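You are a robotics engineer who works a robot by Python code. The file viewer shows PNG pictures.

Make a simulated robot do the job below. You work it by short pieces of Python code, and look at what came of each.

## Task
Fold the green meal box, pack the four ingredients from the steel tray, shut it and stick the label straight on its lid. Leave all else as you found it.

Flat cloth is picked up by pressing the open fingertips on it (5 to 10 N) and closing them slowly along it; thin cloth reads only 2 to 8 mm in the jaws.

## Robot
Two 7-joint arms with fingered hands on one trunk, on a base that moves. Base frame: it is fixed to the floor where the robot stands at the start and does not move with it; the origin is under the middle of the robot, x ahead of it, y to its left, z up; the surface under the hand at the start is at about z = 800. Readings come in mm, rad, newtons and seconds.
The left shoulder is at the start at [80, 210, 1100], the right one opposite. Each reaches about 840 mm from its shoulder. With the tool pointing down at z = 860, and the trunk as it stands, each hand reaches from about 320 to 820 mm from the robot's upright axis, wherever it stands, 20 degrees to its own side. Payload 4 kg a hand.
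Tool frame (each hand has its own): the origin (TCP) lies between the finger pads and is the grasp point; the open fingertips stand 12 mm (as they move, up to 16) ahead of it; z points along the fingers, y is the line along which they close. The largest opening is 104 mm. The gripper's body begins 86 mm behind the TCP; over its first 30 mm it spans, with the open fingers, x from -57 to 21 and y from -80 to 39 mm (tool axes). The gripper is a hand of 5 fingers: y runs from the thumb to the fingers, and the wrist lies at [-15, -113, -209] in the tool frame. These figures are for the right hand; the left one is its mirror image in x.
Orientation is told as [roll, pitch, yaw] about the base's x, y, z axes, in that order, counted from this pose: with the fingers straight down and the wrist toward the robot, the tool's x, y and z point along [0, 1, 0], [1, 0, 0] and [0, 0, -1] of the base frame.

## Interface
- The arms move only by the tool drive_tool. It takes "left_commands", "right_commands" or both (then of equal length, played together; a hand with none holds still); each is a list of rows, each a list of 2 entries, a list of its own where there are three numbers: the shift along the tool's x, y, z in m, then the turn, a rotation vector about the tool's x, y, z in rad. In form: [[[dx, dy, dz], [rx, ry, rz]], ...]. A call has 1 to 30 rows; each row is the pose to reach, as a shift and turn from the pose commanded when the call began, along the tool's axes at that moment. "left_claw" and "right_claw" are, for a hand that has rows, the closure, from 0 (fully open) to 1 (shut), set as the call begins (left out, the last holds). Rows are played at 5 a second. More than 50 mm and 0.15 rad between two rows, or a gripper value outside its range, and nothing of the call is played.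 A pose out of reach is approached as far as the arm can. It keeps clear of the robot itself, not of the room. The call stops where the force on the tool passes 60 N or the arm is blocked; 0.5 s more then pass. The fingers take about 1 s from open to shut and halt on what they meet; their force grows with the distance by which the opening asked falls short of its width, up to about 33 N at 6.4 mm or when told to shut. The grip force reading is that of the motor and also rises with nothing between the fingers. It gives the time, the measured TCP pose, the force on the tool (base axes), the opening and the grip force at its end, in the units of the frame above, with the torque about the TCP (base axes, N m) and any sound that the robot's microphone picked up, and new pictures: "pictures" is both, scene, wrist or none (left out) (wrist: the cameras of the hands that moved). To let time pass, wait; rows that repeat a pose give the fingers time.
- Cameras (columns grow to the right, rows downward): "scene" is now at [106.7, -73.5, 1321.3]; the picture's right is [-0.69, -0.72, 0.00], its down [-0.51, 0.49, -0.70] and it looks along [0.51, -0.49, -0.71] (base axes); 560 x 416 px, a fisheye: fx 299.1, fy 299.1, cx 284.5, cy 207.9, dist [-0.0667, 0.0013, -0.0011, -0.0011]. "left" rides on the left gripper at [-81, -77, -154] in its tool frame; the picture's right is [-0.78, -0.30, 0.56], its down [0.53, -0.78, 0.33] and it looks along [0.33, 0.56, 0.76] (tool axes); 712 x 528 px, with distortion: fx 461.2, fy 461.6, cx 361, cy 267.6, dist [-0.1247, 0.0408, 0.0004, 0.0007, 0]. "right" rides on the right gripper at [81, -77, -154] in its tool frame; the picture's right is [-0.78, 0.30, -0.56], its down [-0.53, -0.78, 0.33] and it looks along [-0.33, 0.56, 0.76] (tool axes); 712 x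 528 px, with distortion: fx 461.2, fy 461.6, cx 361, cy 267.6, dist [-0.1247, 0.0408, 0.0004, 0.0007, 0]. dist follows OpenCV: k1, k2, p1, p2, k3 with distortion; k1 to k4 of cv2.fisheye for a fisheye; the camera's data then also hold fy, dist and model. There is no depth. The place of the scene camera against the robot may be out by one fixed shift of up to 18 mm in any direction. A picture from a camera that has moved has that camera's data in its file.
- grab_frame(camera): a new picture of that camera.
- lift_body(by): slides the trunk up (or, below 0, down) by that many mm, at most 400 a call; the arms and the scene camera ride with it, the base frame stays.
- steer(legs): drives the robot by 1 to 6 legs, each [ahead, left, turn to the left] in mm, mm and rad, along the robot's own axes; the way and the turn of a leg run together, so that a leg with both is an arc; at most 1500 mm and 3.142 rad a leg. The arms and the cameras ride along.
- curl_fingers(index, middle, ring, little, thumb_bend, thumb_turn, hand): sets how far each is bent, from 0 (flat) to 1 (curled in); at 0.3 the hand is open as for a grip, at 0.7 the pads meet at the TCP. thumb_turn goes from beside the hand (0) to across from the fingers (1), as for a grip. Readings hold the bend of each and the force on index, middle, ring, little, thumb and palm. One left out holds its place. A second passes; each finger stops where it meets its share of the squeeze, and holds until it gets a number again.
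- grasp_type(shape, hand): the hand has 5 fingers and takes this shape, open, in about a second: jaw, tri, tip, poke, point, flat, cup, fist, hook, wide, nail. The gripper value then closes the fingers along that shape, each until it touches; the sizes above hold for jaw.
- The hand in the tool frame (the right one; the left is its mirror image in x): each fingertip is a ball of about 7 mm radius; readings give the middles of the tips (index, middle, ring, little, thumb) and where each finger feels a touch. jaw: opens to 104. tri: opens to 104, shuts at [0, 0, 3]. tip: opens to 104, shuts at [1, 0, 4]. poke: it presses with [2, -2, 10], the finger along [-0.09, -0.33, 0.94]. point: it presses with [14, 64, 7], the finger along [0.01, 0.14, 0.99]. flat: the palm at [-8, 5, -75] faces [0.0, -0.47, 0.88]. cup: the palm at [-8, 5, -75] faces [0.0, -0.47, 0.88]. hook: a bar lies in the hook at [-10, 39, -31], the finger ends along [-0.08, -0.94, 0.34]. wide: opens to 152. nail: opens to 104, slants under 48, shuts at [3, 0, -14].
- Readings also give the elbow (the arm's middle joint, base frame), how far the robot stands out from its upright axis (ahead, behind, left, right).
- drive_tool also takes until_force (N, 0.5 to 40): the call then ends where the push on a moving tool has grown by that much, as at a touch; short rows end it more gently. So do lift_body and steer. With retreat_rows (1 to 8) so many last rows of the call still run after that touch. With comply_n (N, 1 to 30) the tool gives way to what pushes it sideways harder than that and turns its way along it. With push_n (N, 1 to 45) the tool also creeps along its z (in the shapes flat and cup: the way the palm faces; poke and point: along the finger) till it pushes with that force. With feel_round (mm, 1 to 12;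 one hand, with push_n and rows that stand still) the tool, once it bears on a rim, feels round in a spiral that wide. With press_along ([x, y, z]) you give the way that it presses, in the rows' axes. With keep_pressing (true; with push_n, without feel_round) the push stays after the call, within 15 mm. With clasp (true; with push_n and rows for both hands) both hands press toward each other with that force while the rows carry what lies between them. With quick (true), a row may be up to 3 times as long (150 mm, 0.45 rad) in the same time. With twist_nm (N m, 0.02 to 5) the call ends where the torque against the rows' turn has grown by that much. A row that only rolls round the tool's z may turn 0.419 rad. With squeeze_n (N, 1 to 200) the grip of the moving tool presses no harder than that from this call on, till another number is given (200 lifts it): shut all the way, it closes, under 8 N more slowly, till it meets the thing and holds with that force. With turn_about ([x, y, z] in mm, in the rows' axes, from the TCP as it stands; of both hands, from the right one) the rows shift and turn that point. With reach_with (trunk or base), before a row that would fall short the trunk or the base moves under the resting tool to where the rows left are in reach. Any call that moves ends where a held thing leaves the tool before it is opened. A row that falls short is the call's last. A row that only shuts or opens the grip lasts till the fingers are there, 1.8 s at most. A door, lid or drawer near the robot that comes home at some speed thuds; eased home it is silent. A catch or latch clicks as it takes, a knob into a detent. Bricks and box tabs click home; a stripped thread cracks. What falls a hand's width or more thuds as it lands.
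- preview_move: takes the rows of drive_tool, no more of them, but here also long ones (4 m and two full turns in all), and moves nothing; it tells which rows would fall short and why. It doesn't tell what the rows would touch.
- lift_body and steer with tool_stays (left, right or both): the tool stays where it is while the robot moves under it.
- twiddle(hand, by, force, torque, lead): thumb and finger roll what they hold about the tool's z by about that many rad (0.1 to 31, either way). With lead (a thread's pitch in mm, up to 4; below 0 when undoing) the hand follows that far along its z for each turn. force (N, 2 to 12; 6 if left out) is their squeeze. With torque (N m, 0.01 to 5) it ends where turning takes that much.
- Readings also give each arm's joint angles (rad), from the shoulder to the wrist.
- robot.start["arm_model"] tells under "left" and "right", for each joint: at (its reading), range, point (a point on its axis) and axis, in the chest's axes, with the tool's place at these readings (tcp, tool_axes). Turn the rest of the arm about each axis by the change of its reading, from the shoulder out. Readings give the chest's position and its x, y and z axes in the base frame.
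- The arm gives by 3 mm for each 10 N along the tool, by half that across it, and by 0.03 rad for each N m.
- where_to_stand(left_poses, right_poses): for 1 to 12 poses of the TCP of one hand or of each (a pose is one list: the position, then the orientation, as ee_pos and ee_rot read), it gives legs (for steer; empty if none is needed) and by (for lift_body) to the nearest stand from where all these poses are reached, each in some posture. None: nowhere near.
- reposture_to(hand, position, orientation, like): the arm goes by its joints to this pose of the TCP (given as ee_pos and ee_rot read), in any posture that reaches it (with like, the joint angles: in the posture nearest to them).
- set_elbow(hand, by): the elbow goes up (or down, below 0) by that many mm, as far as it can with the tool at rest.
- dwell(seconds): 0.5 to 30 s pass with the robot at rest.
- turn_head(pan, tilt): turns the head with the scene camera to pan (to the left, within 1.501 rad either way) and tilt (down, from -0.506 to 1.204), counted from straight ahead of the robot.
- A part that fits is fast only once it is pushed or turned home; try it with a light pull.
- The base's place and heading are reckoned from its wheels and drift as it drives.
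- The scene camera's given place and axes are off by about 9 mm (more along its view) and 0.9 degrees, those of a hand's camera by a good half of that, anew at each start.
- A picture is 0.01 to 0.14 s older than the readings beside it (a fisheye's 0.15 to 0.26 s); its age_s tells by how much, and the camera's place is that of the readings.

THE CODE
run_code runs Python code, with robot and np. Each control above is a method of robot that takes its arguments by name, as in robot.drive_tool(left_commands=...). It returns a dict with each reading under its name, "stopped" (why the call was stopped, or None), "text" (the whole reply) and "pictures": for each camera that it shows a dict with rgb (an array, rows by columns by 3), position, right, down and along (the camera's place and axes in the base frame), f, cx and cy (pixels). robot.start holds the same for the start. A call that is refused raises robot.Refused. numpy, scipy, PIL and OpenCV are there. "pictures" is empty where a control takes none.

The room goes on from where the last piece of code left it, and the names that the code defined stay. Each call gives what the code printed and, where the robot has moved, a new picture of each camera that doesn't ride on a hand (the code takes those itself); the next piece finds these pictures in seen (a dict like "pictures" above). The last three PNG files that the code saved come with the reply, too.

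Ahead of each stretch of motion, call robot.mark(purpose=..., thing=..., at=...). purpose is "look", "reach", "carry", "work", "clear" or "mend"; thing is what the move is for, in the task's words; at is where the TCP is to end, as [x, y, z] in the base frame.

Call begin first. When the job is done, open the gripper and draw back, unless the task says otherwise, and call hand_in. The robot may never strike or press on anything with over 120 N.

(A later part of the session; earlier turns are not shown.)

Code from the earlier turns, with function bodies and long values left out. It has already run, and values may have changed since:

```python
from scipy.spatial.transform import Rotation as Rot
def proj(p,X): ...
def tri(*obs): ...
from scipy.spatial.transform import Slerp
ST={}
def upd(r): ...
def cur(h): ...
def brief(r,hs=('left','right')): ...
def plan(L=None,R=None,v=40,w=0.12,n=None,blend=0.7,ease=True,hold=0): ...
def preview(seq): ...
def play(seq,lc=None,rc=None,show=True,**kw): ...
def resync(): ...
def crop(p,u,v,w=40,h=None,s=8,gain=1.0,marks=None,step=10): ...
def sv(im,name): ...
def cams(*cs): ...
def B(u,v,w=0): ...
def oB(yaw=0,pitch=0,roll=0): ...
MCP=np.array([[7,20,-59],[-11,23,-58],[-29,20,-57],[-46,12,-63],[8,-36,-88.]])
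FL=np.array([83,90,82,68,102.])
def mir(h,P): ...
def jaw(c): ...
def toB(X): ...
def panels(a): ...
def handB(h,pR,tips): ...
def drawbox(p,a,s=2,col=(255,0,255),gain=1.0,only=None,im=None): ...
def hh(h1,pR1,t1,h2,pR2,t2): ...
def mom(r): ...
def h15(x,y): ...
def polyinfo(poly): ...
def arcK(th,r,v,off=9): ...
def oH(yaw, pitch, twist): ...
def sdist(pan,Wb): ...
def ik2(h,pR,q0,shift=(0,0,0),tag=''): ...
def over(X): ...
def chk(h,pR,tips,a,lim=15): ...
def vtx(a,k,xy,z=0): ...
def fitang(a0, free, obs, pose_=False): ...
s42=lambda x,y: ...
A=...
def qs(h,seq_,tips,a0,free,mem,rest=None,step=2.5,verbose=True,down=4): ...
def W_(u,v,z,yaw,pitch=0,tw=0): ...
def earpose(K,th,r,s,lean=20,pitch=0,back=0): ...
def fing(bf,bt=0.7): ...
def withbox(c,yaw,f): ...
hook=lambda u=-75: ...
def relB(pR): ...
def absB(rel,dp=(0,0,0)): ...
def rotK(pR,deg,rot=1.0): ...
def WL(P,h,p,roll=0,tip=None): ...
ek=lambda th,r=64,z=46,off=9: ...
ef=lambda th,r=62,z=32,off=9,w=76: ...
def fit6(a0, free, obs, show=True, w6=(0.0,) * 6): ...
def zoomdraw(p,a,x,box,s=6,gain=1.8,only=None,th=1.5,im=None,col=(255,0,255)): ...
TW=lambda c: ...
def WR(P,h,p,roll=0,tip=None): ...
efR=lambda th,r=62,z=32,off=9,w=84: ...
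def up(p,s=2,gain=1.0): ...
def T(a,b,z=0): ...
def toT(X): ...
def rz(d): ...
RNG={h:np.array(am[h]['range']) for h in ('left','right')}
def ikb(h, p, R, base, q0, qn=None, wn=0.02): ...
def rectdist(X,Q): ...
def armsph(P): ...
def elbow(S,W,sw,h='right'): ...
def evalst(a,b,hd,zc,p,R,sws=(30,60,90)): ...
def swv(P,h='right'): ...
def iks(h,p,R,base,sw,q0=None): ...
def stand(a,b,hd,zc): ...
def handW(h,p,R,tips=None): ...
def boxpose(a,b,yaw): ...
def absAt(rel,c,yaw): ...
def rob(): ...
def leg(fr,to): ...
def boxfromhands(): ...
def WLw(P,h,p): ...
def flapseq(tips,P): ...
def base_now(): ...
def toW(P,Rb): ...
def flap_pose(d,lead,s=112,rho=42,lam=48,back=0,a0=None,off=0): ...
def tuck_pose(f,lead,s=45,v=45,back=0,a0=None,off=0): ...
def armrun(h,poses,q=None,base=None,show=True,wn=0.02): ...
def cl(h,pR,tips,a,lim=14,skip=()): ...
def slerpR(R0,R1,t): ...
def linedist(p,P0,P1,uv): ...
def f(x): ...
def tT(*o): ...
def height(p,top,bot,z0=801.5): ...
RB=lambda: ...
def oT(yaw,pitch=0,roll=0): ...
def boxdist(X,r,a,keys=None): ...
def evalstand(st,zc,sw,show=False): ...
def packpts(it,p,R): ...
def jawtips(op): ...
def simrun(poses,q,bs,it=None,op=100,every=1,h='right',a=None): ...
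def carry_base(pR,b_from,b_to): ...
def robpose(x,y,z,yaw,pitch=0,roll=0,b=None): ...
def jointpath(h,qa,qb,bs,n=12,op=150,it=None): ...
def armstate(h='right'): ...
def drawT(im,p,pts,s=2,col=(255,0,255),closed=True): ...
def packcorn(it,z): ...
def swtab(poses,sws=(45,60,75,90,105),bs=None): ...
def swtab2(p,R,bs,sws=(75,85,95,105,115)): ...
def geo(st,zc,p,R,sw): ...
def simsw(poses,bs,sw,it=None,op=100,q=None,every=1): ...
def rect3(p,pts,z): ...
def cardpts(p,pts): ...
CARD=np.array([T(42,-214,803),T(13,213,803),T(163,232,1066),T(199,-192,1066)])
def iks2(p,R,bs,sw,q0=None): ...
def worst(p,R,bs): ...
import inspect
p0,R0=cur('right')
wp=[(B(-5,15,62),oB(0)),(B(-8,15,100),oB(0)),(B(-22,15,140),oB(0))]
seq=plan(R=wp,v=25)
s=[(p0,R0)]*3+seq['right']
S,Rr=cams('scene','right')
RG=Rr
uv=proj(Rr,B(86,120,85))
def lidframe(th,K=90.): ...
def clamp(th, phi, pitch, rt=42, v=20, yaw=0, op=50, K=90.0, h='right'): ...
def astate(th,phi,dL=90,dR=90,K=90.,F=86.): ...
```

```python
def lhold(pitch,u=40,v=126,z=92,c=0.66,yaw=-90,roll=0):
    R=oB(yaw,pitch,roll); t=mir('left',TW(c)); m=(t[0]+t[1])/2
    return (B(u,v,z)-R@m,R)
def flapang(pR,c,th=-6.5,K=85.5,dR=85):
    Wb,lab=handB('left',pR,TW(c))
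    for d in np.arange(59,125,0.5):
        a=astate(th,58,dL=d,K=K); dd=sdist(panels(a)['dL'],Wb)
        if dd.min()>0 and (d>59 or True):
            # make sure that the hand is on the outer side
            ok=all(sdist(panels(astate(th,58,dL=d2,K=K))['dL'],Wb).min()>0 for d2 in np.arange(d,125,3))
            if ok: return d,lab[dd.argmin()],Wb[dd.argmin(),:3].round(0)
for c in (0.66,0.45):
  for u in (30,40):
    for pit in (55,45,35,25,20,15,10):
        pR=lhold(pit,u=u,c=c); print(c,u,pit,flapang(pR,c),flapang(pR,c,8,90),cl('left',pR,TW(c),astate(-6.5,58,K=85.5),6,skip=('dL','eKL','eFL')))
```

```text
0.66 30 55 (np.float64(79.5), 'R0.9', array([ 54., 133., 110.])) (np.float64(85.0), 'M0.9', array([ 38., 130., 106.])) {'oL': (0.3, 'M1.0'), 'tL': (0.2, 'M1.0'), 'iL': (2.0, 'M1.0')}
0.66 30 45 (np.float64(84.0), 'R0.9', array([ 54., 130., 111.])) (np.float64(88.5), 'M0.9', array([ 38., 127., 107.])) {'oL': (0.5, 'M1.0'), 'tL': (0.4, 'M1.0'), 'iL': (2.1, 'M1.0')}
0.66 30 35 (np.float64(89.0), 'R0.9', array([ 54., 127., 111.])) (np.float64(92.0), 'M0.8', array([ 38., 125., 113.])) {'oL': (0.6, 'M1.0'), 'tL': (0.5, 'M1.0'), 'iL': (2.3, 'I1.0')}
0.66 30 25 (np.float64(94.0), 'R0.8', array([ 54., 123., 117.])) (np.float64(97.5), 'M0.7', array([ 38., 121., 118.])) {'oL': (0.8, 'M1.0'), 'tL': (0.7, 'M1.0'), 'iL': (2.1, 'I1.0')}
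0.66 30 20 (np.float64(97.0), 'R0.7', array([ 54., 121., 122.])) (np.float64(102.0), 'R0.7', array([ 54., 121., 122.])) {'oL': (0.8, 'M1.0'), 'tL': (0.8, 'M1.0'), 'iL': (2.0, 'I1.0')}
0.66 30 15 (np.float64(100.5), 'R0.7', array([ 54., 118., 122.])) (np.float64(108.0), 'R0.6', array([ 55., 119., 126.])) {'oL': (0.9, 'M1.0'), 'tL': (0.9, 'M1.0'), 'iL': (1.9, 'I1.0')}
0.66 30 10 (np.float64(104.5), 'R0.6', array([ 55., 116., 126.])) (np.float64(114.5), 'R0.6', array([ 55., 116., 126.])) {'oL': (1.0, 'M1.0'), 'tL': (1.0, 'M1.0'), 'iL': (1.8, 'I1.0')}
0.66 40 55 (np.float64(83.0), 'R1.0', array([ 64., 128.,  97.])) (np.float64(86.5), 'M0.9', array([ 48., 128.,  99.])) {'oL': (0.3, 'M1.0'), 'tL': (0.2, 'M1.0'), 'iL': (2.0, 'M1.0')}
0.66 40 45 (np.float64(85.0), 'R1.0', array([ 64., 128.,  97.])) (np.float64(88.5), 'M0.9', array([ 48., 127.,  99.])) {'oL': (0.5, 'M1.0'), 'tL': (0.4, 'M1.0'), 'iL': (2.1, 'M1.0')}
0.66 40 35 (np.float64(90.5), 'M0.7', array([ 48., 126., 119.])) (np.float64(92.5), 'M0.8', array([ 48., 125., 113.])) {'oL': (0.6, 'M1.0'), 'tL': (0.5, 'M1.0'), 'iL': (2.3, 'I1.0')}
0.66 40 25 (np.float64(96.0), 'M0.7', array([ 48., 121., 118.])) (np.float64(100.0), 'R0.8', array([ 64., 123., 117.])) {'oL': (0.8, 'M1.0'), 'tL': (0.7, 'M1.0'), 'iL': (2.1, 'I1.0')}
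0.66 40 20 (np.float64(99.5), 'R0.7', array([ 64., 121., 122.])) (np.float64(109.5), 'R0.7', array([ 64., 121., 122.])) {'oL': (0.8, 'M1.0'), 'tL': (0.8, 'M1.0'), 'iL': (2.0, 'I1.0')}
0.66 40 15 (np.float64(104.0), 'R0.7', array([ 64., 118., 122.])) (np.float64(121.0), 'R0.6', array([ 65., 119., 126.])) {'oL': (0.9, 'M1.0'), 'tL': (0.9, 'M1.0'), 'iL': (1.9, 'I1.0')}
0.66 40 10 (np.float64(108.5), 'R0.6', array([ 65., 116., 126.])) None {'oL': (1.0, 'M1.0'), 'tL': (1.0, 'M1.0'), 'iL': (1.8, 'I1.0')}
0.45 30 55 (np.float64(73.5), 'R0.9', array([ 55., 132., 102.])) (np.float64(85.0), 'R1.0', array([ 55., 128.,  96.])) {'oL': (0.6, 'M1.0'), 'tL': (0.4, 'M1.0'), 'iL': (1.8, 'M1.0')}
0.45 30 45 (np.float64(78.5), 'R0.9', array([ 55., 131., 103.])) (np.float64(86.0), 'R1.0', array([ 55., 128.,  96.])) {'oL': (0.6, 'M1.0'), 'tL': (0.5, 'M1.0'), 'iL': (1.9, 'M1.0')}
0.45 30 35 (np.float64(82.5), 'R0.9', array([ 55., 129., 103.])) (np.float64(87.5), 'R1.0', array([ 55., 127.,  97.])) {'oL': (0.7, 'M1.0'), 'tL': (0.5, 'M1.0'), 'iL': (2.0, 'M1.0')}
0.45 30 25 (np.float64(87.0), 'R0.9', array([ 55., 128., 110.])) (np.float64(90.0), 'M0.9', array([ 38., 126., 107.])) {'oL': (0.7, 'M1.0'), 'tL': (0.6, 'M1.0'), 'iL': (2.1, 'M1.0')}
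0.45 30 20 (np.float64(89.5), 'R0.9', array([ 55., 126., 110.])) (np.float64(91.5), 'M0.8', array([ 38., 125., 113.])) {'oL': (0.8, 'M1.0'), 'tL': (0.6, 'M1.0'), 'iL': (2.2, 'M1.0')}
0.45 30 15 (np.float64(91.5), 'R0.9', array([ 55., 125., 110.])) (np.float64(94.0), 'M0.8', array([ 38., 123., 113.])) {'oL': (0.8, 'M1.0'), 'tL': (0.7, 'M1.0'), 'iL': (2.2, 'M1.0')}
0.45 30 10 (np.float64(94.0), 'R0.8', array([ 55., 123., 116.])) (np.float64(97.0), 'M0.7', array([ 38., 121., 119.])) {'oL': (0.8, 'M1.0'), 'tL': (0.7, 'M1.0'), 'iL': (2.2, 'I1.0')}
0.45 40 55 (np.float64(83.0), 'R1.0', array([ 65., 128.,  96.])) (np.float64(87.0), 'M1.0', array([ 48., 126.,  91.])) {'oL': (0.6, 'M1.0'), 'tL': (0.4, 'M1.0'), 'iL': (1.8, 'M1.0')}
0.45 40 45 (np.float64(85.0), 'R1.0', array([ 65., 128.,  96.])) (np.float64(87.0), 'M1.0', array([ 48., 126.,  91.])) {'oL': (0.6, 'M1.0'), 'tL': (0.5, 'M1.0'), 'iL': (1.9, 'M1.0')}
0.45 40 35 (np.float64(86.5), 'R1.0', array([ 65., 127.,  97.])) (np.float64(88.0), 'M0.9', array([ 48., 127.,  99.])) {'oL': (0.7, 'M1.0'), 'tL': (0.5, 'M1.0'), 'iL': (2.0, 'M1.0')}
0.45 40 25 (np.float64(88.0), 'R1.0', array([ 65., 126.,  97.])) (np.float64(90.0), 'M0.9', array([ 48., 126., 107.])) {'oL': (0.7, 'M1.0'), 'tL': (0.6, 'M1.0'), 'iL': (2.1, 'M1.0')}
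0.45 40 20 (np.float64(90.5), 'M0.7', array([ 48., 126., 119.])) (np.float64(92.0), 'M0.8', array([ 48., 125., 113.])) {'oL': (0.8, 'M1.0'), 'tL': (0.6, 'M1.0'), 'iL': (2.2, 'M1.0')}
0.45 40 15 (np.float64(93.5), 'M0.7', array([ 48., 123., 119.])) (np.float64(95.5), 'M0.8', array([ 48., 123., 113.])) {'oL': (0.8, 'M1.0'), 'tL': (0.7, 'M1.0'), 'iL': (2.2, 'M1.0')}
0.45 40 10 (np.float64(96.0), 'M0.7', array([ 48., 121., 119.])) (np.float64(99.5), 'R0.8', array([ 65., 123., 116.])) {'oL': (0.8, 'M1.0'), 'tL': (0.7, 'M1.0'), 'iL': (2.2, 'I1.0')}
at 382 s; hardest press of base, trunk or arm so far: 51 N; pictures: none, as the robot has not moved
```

```python
for c in (0.66,):
  for u in (10,20):
    for pit in (40,30,25,20,15,10):
        pR=lhold(pit,u=u,c=c); print(c,u,pit,flapang(pR,c),flapang(pR,c,8,90)[0],flapang(pR,c,20,90)[0])
key=[(-6,58,-25),(3,88,-22),(15,95,-14),(30,100,-3),(45,105,9),(58,109,20),(70,108,27)]
def armline(h,pR,bs,sw,q=None,a=None,tag=''):
    q,e1,e2,P=iks(h,pR[0],pR[1],bs,sw,q0=q); X,r=armsph(P)
    print(tag,'q',q.round(2),'e',round(e1),round(e2),'L',round(np.linalg.norm(P[5]-P[1])),'sw',round(swv(P,h)),'elb',toT(P[3]).round(0),'wr',toT(P[5]).round(0),'card',round((rectdist(X,CARD)-r).min()),boxdist(X,r,a or A))
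    return q
for zc in (1300,1380):
    bs=stand(-323,536,0,zc); print('chest',zc)
    for sw in (30,60):
        q=None
        for th,phi,pit in key:
            q=armline('right',clamp(th,phi,pit,yaw=8)[0],bs,sw,q,astate(th,phi),f'{th}')
    for sw in (30,60):
        q=None
        for pit in (35,20): q=armline('left',lhold(pit,u=15),bs,sw,q,tag='L')
```

```text
0.66 10 40 (np.float64(72.0), 'L0.9', array([ 48., 141., 122.])) 87.5 90.0
0.66 10 30 (np.float64(82.5), 'R0.6', array([ 35., 130., 131.])) 92.0 93.5
0.66 10 25 (np.float64(86.5), 'R0.6', array([ 35., 127., 132.])) 95.0 96.0
0.66 10 20 (np.float64(90.0), 'R0.6', array([ 35., 123., 131.])) 97.5 99.0
0.66 10 15 (np.float64(93.5), 'R0.5', array([ 35., 122., 135.])) 100.0 103.5
0.66 10 10 (np.float64(96.5), 'R0.5', array([ 35., 118., 135.])) 104.0 108.5
0.66 20 40 (np.float64(83.0), 'R0.7', array([ 44., 132., 122.])) 89.5 90.0
0.66 20 30 (np.float64(89.5), 'R0.7', array([ 44., 126., 122.])) 93.5 94.5
0.66 20 25 (np.float64(92.5), 'R0.7', array([ 44., 124., 122.])) 96.0 97.5
0.66 20 20 (np.float64(95.0), 'R0.6', array([ 45., 122., 127.])) 99.0 102.0
0.66 20 15 (np.float64(98.5), 'R0.6', array([ 45., 119., 126.])) 103.0 109.0
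0.66 20 10 (np.float64(101.5), 'R0.6', array([ 45., 116., 126.])) 107.5 117.0
chest 1300
-6 q [-0.05  1.11 -0.59  1.13  0.48 -1.9   0.58] e 0 0 L 485 sw 30 elb [  16.  329. 1152.] wr [ 210.  495. 1311.] card 151 (72, 'tuck')
3 q [-0.    0.96 -0.65  1.38  0.44 -1.93  0.67] e 0 0 L 437 sw 30 elb [  -9.  317. 1115.] wr [ 157.  499. 1288.] card 148 (80, 'tuck')
15 q [ 0.05  0.8  -0.76  1.64  0.32 -1.9   0.75] e 0 0 L 380 sw 30 elb [ -40.  303. 1082.] wr [  91.  502. 1266.] card 151 (88, 'tuck')
30 q [ 0.18  0.61 -1.    1.88  0.09 -1.8   0.85] e 0 0 L 321 sw 30 elb [ -87.  282. 1049.] wr [  12.  504. 1226.] card 167 (112, 'tuck')
45 q [ 0.47  0.46 -1.49  2.   -0.23 -1.61  1.02] e 0 0 L 291 sw 30 elb [-136.  250. 1032.] wr [ -57.  505. 1168.] card 193 (140, 'lid')
58 q [ 0.79  0.43 -2.02  1.97 -0.56 -1.46  1.27] e 0 0 L 298 sw 30 elb [-164.  220. 1032.] wr [-105.  505. 1106.] card 215 (151, 'lid')
70 q [ 0.91  0.44 -2.28  1.87 -0.78 -1.4   1.49] e 0 0 L 325 sw 30 elb [-172.  208. 1035.] wr [-133.  505. 1053.] card 222 (154, 'lid')
-6 q [ 0.15  1.32 -1.11  1.13  0.97 -1.72  0.79] e 0 0 L 485 sw 60 elb [  37.  268. 1217.] wr [ 210.  495. 1311.] card 151 (113, 'tuck')
3 q [ 0.22  1.22 -1.17  1.38  0.91 -1.72  0.93] e 0 0 L 437 sw 60 elb [  23.  248. 1191.] wr [ 157.  499. 1288.] card 140 (132, 'tuck')
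15 q [ 0.3   1.13 -1.26  1.64  0.76 -1.7   1.09] e 0 0 L 380 sw 60 elb [   6.  231. 1167.] wr [  91.  502. 1266.] card 138 (139, 'tuck')
30 q [ 0.37  1.01 -1.45  1.88  0.47 -1.68  1.26] e 0 0 L 321 sw 60 elb [ -16.  217. 1140.] wr [  12.  504. 1226.] card 144 (133, 'lid')
45 q [ 0.44  0.9  -1.75  2.    0.09 -1.64  1.46] e 0 0 L 291 sw 60 elb [ -38.  209. 1117.] wr [ -57.  505. 1168.] card 151 (131, 'lid')
58 q [ 0.47  0.83 -2.04  1.97 -0.27 -1.63  1.66] e 0 0 L 298 sw 60 elb [ -50.  210. 1104.] wr [-105.  505. 1106.] card 155 (131, 'lid')
70 q [ 0.45  0.77 -2.21  1.87 -0.48 -1.65  1.83] e 0 0 L 325 sw 60 elb [ -56.  218. 1095.] wr [-133.  505. 1053.] card 154 (130, 'lid')
L q [ 0.6   0.64 -0.76  0.79  1.66 -1.65 -1.88] e 0 0 L 539 sw 30 elb [-114.  853. 1050.] wr [180. 864. 989.] card 591 (167, 'dL')
L q [ 0.65  0.62 -0.84  1.06  1.44 -1.58 -1.64] e 0 0 L 497 sw 30 elb [-123.  858. 1048.] wr [ 176.  831. 1050.] card 560 (137, 'dL')
L q [ 0.74  0.81 -1.36  0.79  2.15 -1.46 -1.94] e 0 0 L 539 sw 60 elb [-100.  907. 1090.] wr [180. 864. 989.] card 596 (167, 'dL')
L q [ 0.81  0.86 -1.42  1.06  1.9  -1.32 -1.67] e 0 0 L 497 sw 60 elb [-105.  925. 1102.] wr [ 176.  831. 1050.] card 560 (137, 'dL')
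chest 1380
-6 q [-0.03  0.96 -0.64  1.1   0.43 -1.73  0.57] e 0 0 L 490 sw 30 elb [  -8.  322. 1196.] wr [ 210.  495. 1311.] card 187 (106, 'tuck')
3 q [ 0.04  0.81 -0.74  1.33  0.38 -1.73  0.66] e 0 0 L 447 sw 30 elb [ -38.  307. 1164.] wr [ 157.  499. 1288.] card 187 (121, 'tuck')
15 q [ 0.14  0.66 -0.9   1.57  0.25 -1.68  0.76] e 0 0 L 395 sw 30 elb [ -76.  288. 1136.] wr [  91.  502. 1266.] card 201 (134, 'tuck')
30 q [ 0.36  0.49 -1.25  1.77  0.01 -1.54  0.91] e 0 0 L 348 sw 30 elb [-125.  262. 1113.] wr [  12.  504. 1226.] card 225 (158, 'tuck')
45 q [ 0.72  0.41 -1.81  1.83 -0.33 -1.37  1.15] e 0 0 L 335 sw 30 elb [-165.  232. 1107.] wr [ -57.  505. 1168.] card 251 (166, 'tuck')
58 q [ 0.93  0.41 -2.21  1.74 -0.67 -1.27  1.46] e 0 0 L 355 sw 30 elb [-180.  214. 1110.] wr [-105.  505. 1106.] card 261 (160, 'lid')
70 q [ 0.96  0.4  -2.37  1.6  -0.88 -1.26  1.71] e 0 0 L 390 sw 30 elb [-182.  214. 1110.] wr [-133.  505. 1053.] card 261 (157, 'lid')
-6 q [ 0.16  1.18 -1.18  1.1   0.9  -1.56  0.78] e 0 0 L 490 sw 60 elb [  23.  266. 1259.] wr [ 210.  495. 1311.] card 191 (137, 'tuck')
3 q [ 0.25  1.08 -1.28  1.33  0.82 -1.55  0.93] e 0 0 L 447 sw 60 elb [   5.  245. 1236.] wr [ 157.  499. 1288.] card 181 (160, 'tuck')
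15 q [ 0.34  0.99 -1.41  1.57  0.63 -1.52  1.09] e 0 0 L 395 sw 60 elb [ -16.  225. 1215.] wr [  91.  502. 1266.] card 182 (167, 'tuck')
30 q [ 0.44  0.89 -1.65  1.77  0.32 -1.48  1.31] e 0 0 L 348 sw 60 elb [ -41.  210. 1194.] wr [  12.  504. 1226.] card 191 (163, 'lid')
45 q [ 0.5   0.8  -1.95  1.83 -0.07 -1.45  1.56] e 0 0 L 335 sw 60 elb [ -60.  205. 1178.] wr [ -57.  505. 1168.] card 201 (160, 'tuck')
58 q [ 0.5   0.74 -2.18  1.74 -0.39 -1.47  1.81] e 0 0 L 355 sw 60 elb [ -68.  213. 1166.] wr [-105.  505. 1106.] card 202 (156, 'tuck')
70 q [ 0.45  0.67 -2.3   1.6  -0.57 -1.51  1.99] e 0 0 L 390 sw 60 elb [ -73.  229. 1155.] wr [-133.  505. 1053.] card 200 (153, 'lid')
L q [ 0.37  0.73 -0.6   0.28  1.62 -1.62 -2.23] e 0 0 L 589 sw 30 elb [ -75.  826. 1145.] wr [180. 864. 989.] card 580 (164, 'dL')
L q [ 0.53  0.61 -0.77  0.76  1.42 -1.48 -1.89] e 0 0 L 542 sw 30 elb [-114.  840. 1125.] wr [ 176.  831. 1050.] card 560 (137, 'dL')
L q [ 0.44  0.78 -1.17  0.28  2.14 -1.55 -2.25] e 0 0 L 589 sw 60 elb [ -66.  852. 1162.] wr [180. 864. 989.] card 589 (166, 'dL')
L q [ 0.68  0.78 -1.37  0.76  1.91 -1.29 -1.91] e 0 0 L 542 sw 60 elb [ -95.  892. 1163.] wr [ 176.  831. 1050.] card 560 (137, 'dL')
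at 382 s; hardest press of base, trunk or arm so far: 51 N; pictures: none, as the robot has not moved
```

```python
def flip(yaw,slope,roll=0): return oT(180+yaw,-(90-slope),roll)
print(flip(0,33)@np.array([0,0,1.])@rz(-13.6), flip(0,33)@np.array([0,1.,0])@rz(-13.6))
def multi(h,pR,bs,sw,n=12,seed=0):
    rng=np.random.default_rng(seed); out=[]
    for i in range(n):
        q0=RNG[h][:,0]+(RNG[h][:,1]-RNG[h][:,0])*rng.uniform(0.15,0.85,7); q0[1]=rng.uniform(0.3,1.3); q0[0]=rng.uniform(-1,1); q0[2]=rng.uniform(-1.5,0)
        q,e1,e2,P=iks(h,pR[0],pR[1],bs,sw,q0=q0)
        if e1<2 and e2<2 and abs(swv(P,h)-sw)<8 and not any(np.abs(q-o).max()<0.1 for o in out): out.append(q)
    return out
bs=stand(-323,536,-15,1310)
for h in ('left','right'):
  for yw in (-20,0,20):
    for sw in (0,30,60):
        print(h,yw,sw,[q.round(2).tolist() for q in multi(h,(T(313,555,874),flip(yw,33)),bs if h=='left' else stand(-323,536,0,1280),sw,6)])
print(ST['left_joint angles'])
```

```text
[ 0.84 -0.   -0.54] [-0.54  0.   -0.84]
left -20 0 []
left -20 30 [[0.43, 0.61, -0.88, 1.18, 0.36, -1.26, -2.85], [0.43, 0.61, -0.88, 1.18, -2.78, 1.26, 0.29]]
left -20 60 [[0.6, 0.87, -1.44, 1.18, 0.69, -1.12, -2.58], [0.6, 0.87, -1.44, 1.18, -2.45, 1.12, 0.56]]
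left 0 0 [[-0.17, 0.53, -0.0, 1.12, -0.15, -1.33, -2.7]]
left 0 30 [[0.29, 0.64, -0.83, 1.12, 0.23, -1.32, -2.41], [0.35, 0.69, -0.98, 1.12, -2.83, 1.3, 0.79]]
left 0 60 [[0.46, 0.89, -1.41, 1.12, 0.6, -1.21, -2.15], [0.46, 0.89, -1.41, 1.12, -2.55, 1.21, 0.99]]
left 20 0 [[-0.28, 0.63, 0.08, 0.97, 2.83, 1.36, 0.84], [-0.23, 0.63, -0.0, 0.97, -0.26, -1.37, -2.27]]
left 20 30 [[0.13, 0.72, -0.75, 0.97, 0.15, -1.38, -2.03]]
left 20 60 [[0.3, 0.93, -1.33, 0.97, 0.56, -1.29, -1.8], [0.3, 0.93, -1.33, 0.97, -2.58, 1.29, 1.35]]
right -20 0 [[-0.56, 0.96, 0.03, 0.51, 2.83, 1.26, 0.95], [-0.55, 0.96, 0.0, 0.51, -0.29, -1.26, -2.18]]
right -20 30 [[-0.4, 1.0, -0.59, 0.51, 0.18, -1.27, -2.05]]
right -20 60 [[-0.3, 1.1, -1.14, 0.51, 0.65, -1.22, -1.92], [-0.31, 1.1, -1.14, 0.51, -2.49, 1.22, 1.22]]
right 0 0 [[-0.5, 0.82, 0.0, 0.75, -0.17, -1.27, -2.62]]
right 0 30 [[-0.26, 0.88, -0.64, 0.75, 0.26, -1.26, -2.42], [-0.24, 0.9, -0.72, 0.75, -2.83, 1.26, 0.75]]
right 0 60 [[-0.12, 1.03, -1.21, 0.75, 0.68, -1.18, -2.24], [-0.12, 1.03, -1.21, 0.75, -2.46, 1.18, 0.9]]
right 20 0 []
right 20 30 [[-0.14, 0.83, -0.68, 0.86, 0.38, -1.23, -2.84], [-0.14, 0.83, -0.68, 0.86, -2.76, 1.23, 0.3]]
right 20 60 [[0.02, 1.01, -1.25, 0.86, 0.78, -1.11, -2.64], [0.02, 1.01, -1.25, 0.86, -2.36, 1.11, 0.5]]
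[-1.192, -1.098, 1.189, 1.96, 1.695, -0.407, -0.798]
at 382 s; hardest press of base, trunk or arm so far: 51 N; pictures: none, as the robot has not moved
```

```python
b0=base_now(); ZC=1320
b1=stand(-330,530,-12,b0[3]); b2=stand(-330,530,-12,ZC)
key=[(-6,58,-20),(3,88,-18),(15,95,-12),(30,100,-2),(45,105,8),(58,109,17),(70,108,22)]
for sw in (30,55):
    q=None
    for th,phi,pit in key: q=armline('right',clamp(th,phi,pit,yaw=0)[0],b2,sw,q,astate(th,phi),f'{th}')
q=None
for pit in (35,20): q=armline('left',lhold(pit,u=15),b2,40,q,tag='L')
q=armline('left',(T(313,555,874),flip(8,33)),b2,40,q,tag='lab')
q=armline('left',(B(-47,-18,112),flip(2,33)),b2,40,q,tag='put')
RA=(B(75,20,345),oB(0,-15))     # right approach pose at the final stance
RA0=carry_base((RA[0]+[0,0,b0[3]-ZC],RA[1]),b1,b0); print('pre-drive right',toT(RA0[0]).round(0))
print(hh('right',RA0,jaw(0.5),'left',cur('left'),TW(0.66)))
Lp=carry_base(cur('left'),b0,b1); Lp=(Lp[0]-[0,0,b0[3]-ZC],Lp[1]); print('left after',toT(Lp[0]).round(0),boxdist(*handW('left',*Lp,TW(0.66)),A))
print('right after',boxdist(*handW('right',*RA,jaw(0.5)),A), leg(b0,b1))
```

```text
-6 q [-0.33  1.16 -0.57  0.92  0.37 -1.72  0.66] e 0 0 L 519 sw 30 elb [ -30.  331. 1185.] wr [ 188.  495. 1312.] card 200 (110, 'tuck')
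3 q [-0.29  1.   -0.63  1.18  0.34 -1.77  0.75] e 0 0 L 477 sw 30 elb [ -53.  317. 1146.] wr [ 139.  500. 1287.] card 196 (118, 'tuck')
15 q [-0.24  0.85 -0.71  1.42  0.23 -1.77  0.84] e 0 0 L 429 sw 30 elb [ -81.  304. 1112.] wr [  81.  506. 1265.] card 198 (123, 'tuck')
30 q [-0.17  0.66 -0.9   1.65  0.02 -1.71  0.95] e 0 0 L 378 sw 30 elb [-123.  287. 1077.] wr [   7.  514. 1225.] card 211 (141, 'tuck')
45 q [-0.02  0.51 -1.19  1.75 -0.23 -1.58  1.1 ] e 0 0 L 354 sw 30 elb [-164.  265. 1055.] wr [ -55.  521. 1170.] card 230 (156, 'lid')
58 q [ 0.16  0.42 -1.52  1.73 -0.48 -1.47  1.29] e 0 0 L 359 sw 30 elb [-191.  247. 1046.] wr [ -97.  525. 1114.] card 247 (161, 'tuck')
70 q [ 0.27  0.38 -1.72  1.65 -0.64 -1.4   1.45] e 0 0 L 378 sw 30 elb [-204.  240. 1044.] wr [-120.  527. 1067.] card 254 (157, 'tuck')
-6 q [-0.18  1.29 -1.02  0.92  0.78 -1.61  0.82] e 0 0 L 519 sw 55 elb [ -12.  286. 1229.] wr [ 188.  495. 1312.] card 196 (129, 'tuck')
3 q [-0.11  1.18 -1.08  1.18  0.73 -1.65  0.96] e 0 0 L 477 sw 55 elb [ -26.  265. 1199.] wr [ 139.  500. 1287.] card 184 (145, 'tuck')
15 q [-0.04  1.08 -1.16  1.42  0.6  -1.66  1.1 ] e 0 0 L 429 sw 55 elb [ -43.  248. 1173.] wr [  81.  506. 1265.] card 183 (151, 'tuck')
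30 q [ 0.03  0.95 -1.33  1.65  0.36 -1.65  1.26] e 0 0 L 378 sw 55 elb [ -67.  234. 1143.] wr [   7.  514. 1225.] card 189 (151, 'lid')
45 q [ 0.08  0.83 -1.56  1.75  0.06 -1.61  1.43] e 0 0 L 354 sw 55 elb [ -90.  226. 1119.] wr [ -55.  521. 1170.] card 196 (148, 'lid')
58 q [ 0.12  0.75 -1.77  1.73 -0.21 -1.58  1.6 ] e 0 0 L 359 sw 55 elb [-107.  225. 1104.] wr [ -97.  525. 1114.] card 203 (148, 'lid')
70 q [ 0.12  0.69 -1.89  1.65 -0.36 -1.56  1.73] e 0 0 L 378 sw 55 elb [-117.  228. 1094.] wr [-120.  527. 1067.] card 207 (150, 'lid')
L q [ 1.04  0.62 -1.05  0.85  1.78 -1.63 -1.94] e 0 0 L 531 sw 40 elb [-110.  855. 1070.] wr [180. 864. 989.] card 591 (167, 'dL')
L q [ 1.13  0.62 -1.16  1.14  1.56 -1.52 -1.69] e 0 0 L 484 sw 40 elb [-122.  865. 1071.] wr [ 176.  831. 1050.] card 560 (137, 'dL')
lab q [ 0.21  0.76 -0.97  0.95  0.33 -1.26 -2.2 ] e 0 0 L 515 sw 40 elb [ -10.  736. 1096.] wr [ 203.  524. 1083.] card 255 (-43, 'tuck')
put q [ 0.34  0.57 -1.56  1.72  0.22 -1.69 -1.63] e 0 0 L 360 sw 40 elb [ -52.  761. 1067.] wr [ -47.  466. 1124.] card 279 (161, 'tuck')
pre-drive right [  27.  657. 1291.]
(198.2, 'T1.0', 'I0.5')
left after [ 153.  733. 1029.] (54, 'dL')
right after (47, 'tuck') [31.9, 316.8, -0.9974]
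at 382 s; hardest press of base, trunk or arm so far: 51 N; pictures: none, as the robot has not moved
```

```python
RA=(B(72,20,357),oB(0,-15))
RA0=carry_base(RA,b1,b0); print(toT(RA0[0]).round(0),toB(RA0[0]).round(0))
def mixR(R1,R2,t): return Slerp([0,1],Rot.from_matrix([R1,R2]))(t).as_matrix()
p0,R0=cur('right')
wp=[(B(-62,45,215),mixR(R0,RA0[1],0.25)),(B(-92,105,300),mixR(R0,RA0[1],0.68)),RA0]
seq=plan(R=wp,v=45,w=0.13)
_=simrun(seq['right'],np.array(ST['right_joint angles']),b0,op=70,a=A)
preview(seq)
# sweep in the drive
lg=leg(b0,b1)
for t in np.linspace(0,1,9):
    dt=lg[2]*t; n=50; x=np.array([b0[0],b0[1],0.]); 
    for k in range(n): x+=rz(b0[2]+np.degrees(dt*(k+.5)/n))@np.array([lg[0],lg[1],0])*t/n
    bt=(x[0],x[1],b0[2]+np.degrees(dt),b0[3])
    Rp=carry_base(RA0,b0,bt); Lp=carry_base(cur('left'),b0,bt)
    print(round(t,2),toT([bt[0],bt[1],0])[:2].round(0),'R',toT(Rp[0]).round(0),boxdist(*handW('right',*Rp,TW(0.66)),A),'L',toT(Lp[0]).round(0),boxdist(*handW('left',*Lp,TW(0.66)),A))
print(ST['stands out'])
```

```text
[  25.  655. 1160.] [-105.  147.  357.]
0 T[ 85. 523. 962.] q[-1.02  0.36  0.52  1.17 -0.8  -1.4   1.46] e0/0 sw-12 elb[-100.  223. 1177.] armcard 229 armbox (156, 'tuck') handcard 248 handbox (68, 'F')
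1 T[ 67. 540. 998.] q[-1.04  0.39  0.49  1.27 -0.76 -1.46  1.29] e0/0 sw-12 elb[-103.  230. 1179.] armcard 237 armbox (183, 'tuck') handcard 272 handbox (63, 'tuck')
2 T[  54.  558. 1030.] q[-1.03  0.44  0.47  1.33 -0.72 -1.5   1.12] e0/0 sw-13 elb[-105.  243. 1184.] armcard 243 armbox (201, 'tuck') handcard 297 handbox (56, 'tuck')
3 T[  47.  576. 1055.] q[-1.01  0.5   0.46  1.34 -0.68 -1.52  0.96] e0/0 sw-13 elb[-106.  260. 1191.] armcard 249 armbox (210, 'tuck') handcard 322 handbox (55, 'tuck')
4 T[  40.  594. 1079.] q[-0.98  0.57  0.44  1.34 -0.63 -1.54  0.8 ] e0/0 sw-14 elb[-106.  280. 1201.] armcard 257 armbox (218, 'tuck') handcard 349 handbox (63, 'tuck')
5 T[  34.  612. 1104.] q[-0.94  0.64  0.43  1.32 -0.58 -1.56  0.65] e0/0 sw-15 elb[-104.  300. 1213.] armcard 266 armbox (224, 'tuck') handcard 377 handbox (75, 'tuck')
6 T[  30.  629. 1126.] q[-0.91  0.72  0.42  1.28 -0.53 -1.59  0.51] e0/0 sw-16 elb[-101.  321. 1227.] armcard 275 armbox (230, 'tuck') handcard 404 handbox (92, 'tuck')
7 T[  27.  646. 1149.] q[-0.87  0.81  0.41  1.23 -0.48 -1.61  0.37] e0/0 sw-17 elb[ -96.  342. 1244.] armcard 287 armbox (235, 'tuck') handcard 430 handbox (114, 'tuck')
8 T[  25.  655. 1160.] q[-0.85  0.86  0.41  1.19 -0.45 -1.62  0.31] e0/0 sw-17 elb[ -93.  352. 1253.] armcard 293 armbox (237, 'tuck') handcard 438 handbox (126, 'tuck')
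every row is in reach
right fingertips at the last pose, as now bent (base frame): [[669.0, 667.0, 1143.0], [679.0, 654.0, 1142.0], [690.0, 642.0, 1146.0], [701.0, 631.0, 1164.0], [583.0, 594.0, 1174.0]]
0.0 [-273.  230.] R [  25.  655. 1160.] (127, 'tuck') L [-181.  745. 1172.] (360, 'oL')
0.12 [-296.  262.] R [  52.  646. 1160.] (100, 'tuck') L [-141.  762. 1172.] (334, 'tuck')
0.25 [-315.  297.] R [  78.  635. 1160.] (78, 'tuck') L [ -99.  774. 1172.] (304, 'dL')
0.38 [-330.  334.] R [ 103.  621. 1160.] (55, 'tuck') L [ -56.  780. 1172.] (273, 'dL')
0.5 [-339.  373.] R [ 125.  603. 1160.] (40, 'tuck') L [ -13.  782. 1172.] (243, 'tuck')
0.62 [-345.  412.] R [ 145.  583. 1160.] (35, 'tuck') L [  31.  777. 1172.] (212, 'tuck')
0.75 [-345.  452.] R [ 162.  561. 1160.] (38, 'tuck') L [  73.  767. 1172.] (182, 'tuck')
0.88 [-340.  491.] R [ 177.  536. 1160.] (48, 'tuck') L [ 114.  753. 1172.] (154, 'tuck')
1.0 [-330.  530.] R [ 188.  510. 1160.] (56, 'tuck') L [ 153.  733. 1172.] (130, 'tuck')
[515.0, 270.0, 525.0, 297.0]
at 382 s; hardest press of base, trunk or arm so far: 51 N; pictures: scene
```

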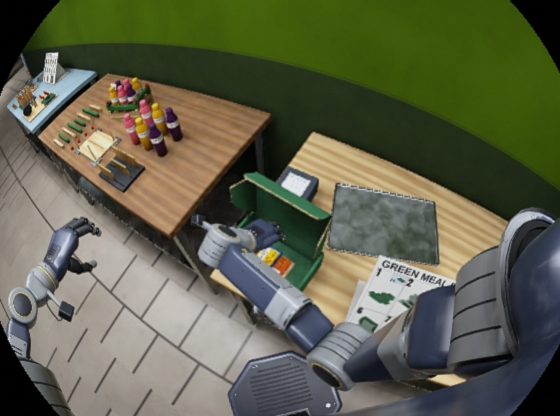

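```python
robot.mark(purpose='reach',thing='lid of the meal box',at=[float(x) for x in RA[0]])
r=play(seq,rc=0.64,squeeze_n=200)
armstate('right')
Rr,=cams('right'); RH=Rr; sv(drawbox(Rr,A,2,gain=1.2),'b.png')
```

```text
t 384.6 stopped None
  right p [ 629.   629.2 1159.7] rpy° [-0.2 14.9 37.6] F [0.2, -0.1, 0.5] T [-0.01, -0.02, 0.0] open 53.7 ff [0.0, 0.0, 0.0, 0.0, 0.1, 0.0] elb [443.3, 361.6, 1254.1]
  | right joints allow a turn about the tool's z of: [1.222, -1.92]
  | hardest press of base, trunk or arm so far: 51 N
q [-0.87  0.86  0.42  1.2  -0.47 -1.62  0.3 ] swivel -17.9 elbow [ -91.  350. 1254.] card 296 box (240, 'tuck') chest z 1463.7
at 385 s; hardest press of base, trunk or arm so far: 51 N; pictures: scene, b.png
```

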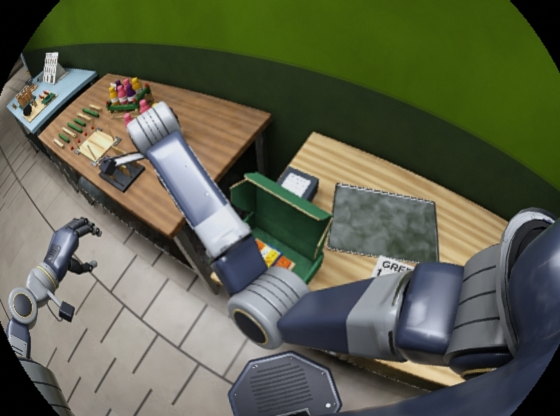

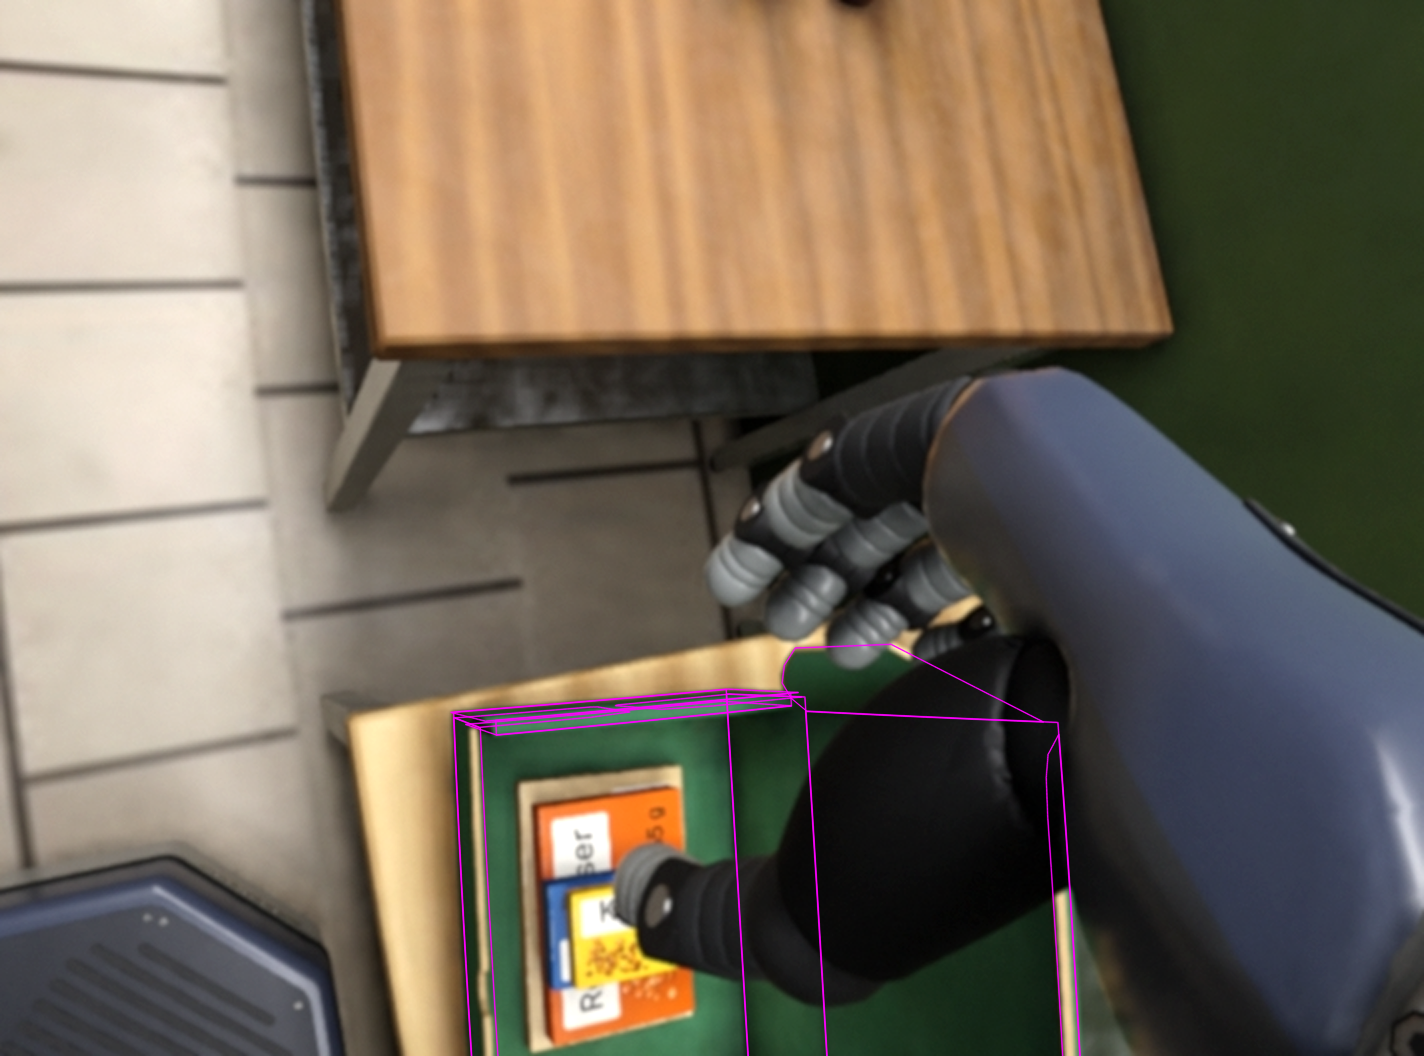

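```python
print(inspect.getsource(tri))
for a_,b_ in (((457,804),(572,892)),((612,885),(576,984)),((222,777),(517,783))):
    X=tri([(RG,a_[0]/2,a_[1]/2),(RH,b_[0]/2,b_[1]/2)]); X=X[0] if isinstance(X,tuple) else X; print(toB(X).round(1))
```

```text
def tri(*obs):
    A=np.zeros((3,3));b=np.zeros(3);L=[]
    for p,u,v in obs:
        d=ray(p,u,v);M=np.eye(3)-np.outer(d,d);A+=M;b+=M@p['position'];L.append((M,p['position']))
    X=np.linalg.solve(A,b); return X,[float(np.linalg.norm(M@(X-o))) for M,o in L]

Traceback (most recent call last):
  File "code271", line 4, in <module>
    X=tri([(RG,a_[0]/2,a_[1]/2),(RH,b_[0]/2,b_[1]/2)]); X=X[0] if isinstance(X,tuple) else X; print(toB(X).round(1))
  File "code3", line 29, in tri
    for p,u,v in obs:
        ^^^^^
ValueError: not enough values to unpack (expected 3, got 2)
at 385 s; hardest press of base, trunk or arm so far: 51 N; pictures: none, as the robot has not moved
```

```python
for a_,b_ in (((457,804),(572,892)),((612,885),(576,984)),((222,777),(517,783))):
    X,e=tri((RG,a_[0]/2,a_[1]/2),(RH,b_[0]/2,b_[1]/2)); print(toB(X).round(1),np.round(e,1))
```

```text
[-43.1  35.5  63.9] [0.1 0.1]
[-45.  -10.2  68.7] [0.4 0.4]
[-54.4  86.    9.8] [0.1 0.1]
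at 385 s; hardest press of base, trunk or arm so far: 51 N; pictures: none, as the robot has not moved
```

```python
b0=base_now(); lg=leg(b0,b1); print(lg)
robot.mark(purpose='reach',thing='lid of the meal box',at=[float(x) for x in RA[0]])
r=upd(robot.steer(legs=[lg])); resync(); brief(r); print(rob())
S,Rr,Ll=cams('scene','right','left')
sv(drawbox(S,A,2),'a.png'); sv(drawbox(Rr,A,1.5,gain=1.2),'b.png'); sv(drawbox(Ll,A,1.5,gain=1.2),'c.png')
```

```text
[31.9, 316.0, -0.9974]
t 387.7 stopped None
  left p [ 771.9  671.2 1171.5] rpy° [  0.2 -28.  -51.5] F [-0.2, -0.3, -0.6] T [0.02, -0.01, -0.02] open 49.6 ff [0.0, 0.0, 0.0, 0.0, 0.0, 0.0] elb [422.1, 1019.8, 1332.4]
  right p [ 753.2  444.3 1160.4] rpy° [ -0.1  15.  -20.3] F [-0.4, -0.1, -0.1] T [-0.02, -0.01, 0.01] open 53.7 ff [0.1, 0.1, 0.0, 0.1, 0.0, 0.0] elb [427.2, 464.9, 1254.2]
  | hardest press of base, trunk or arm so far: 51 N
[-330.42  533.98  -12.81]
at 388 s; hardest press of base, trunk or arm so far: 51 N; pictures: scene, a.png, b.png, c.png
```

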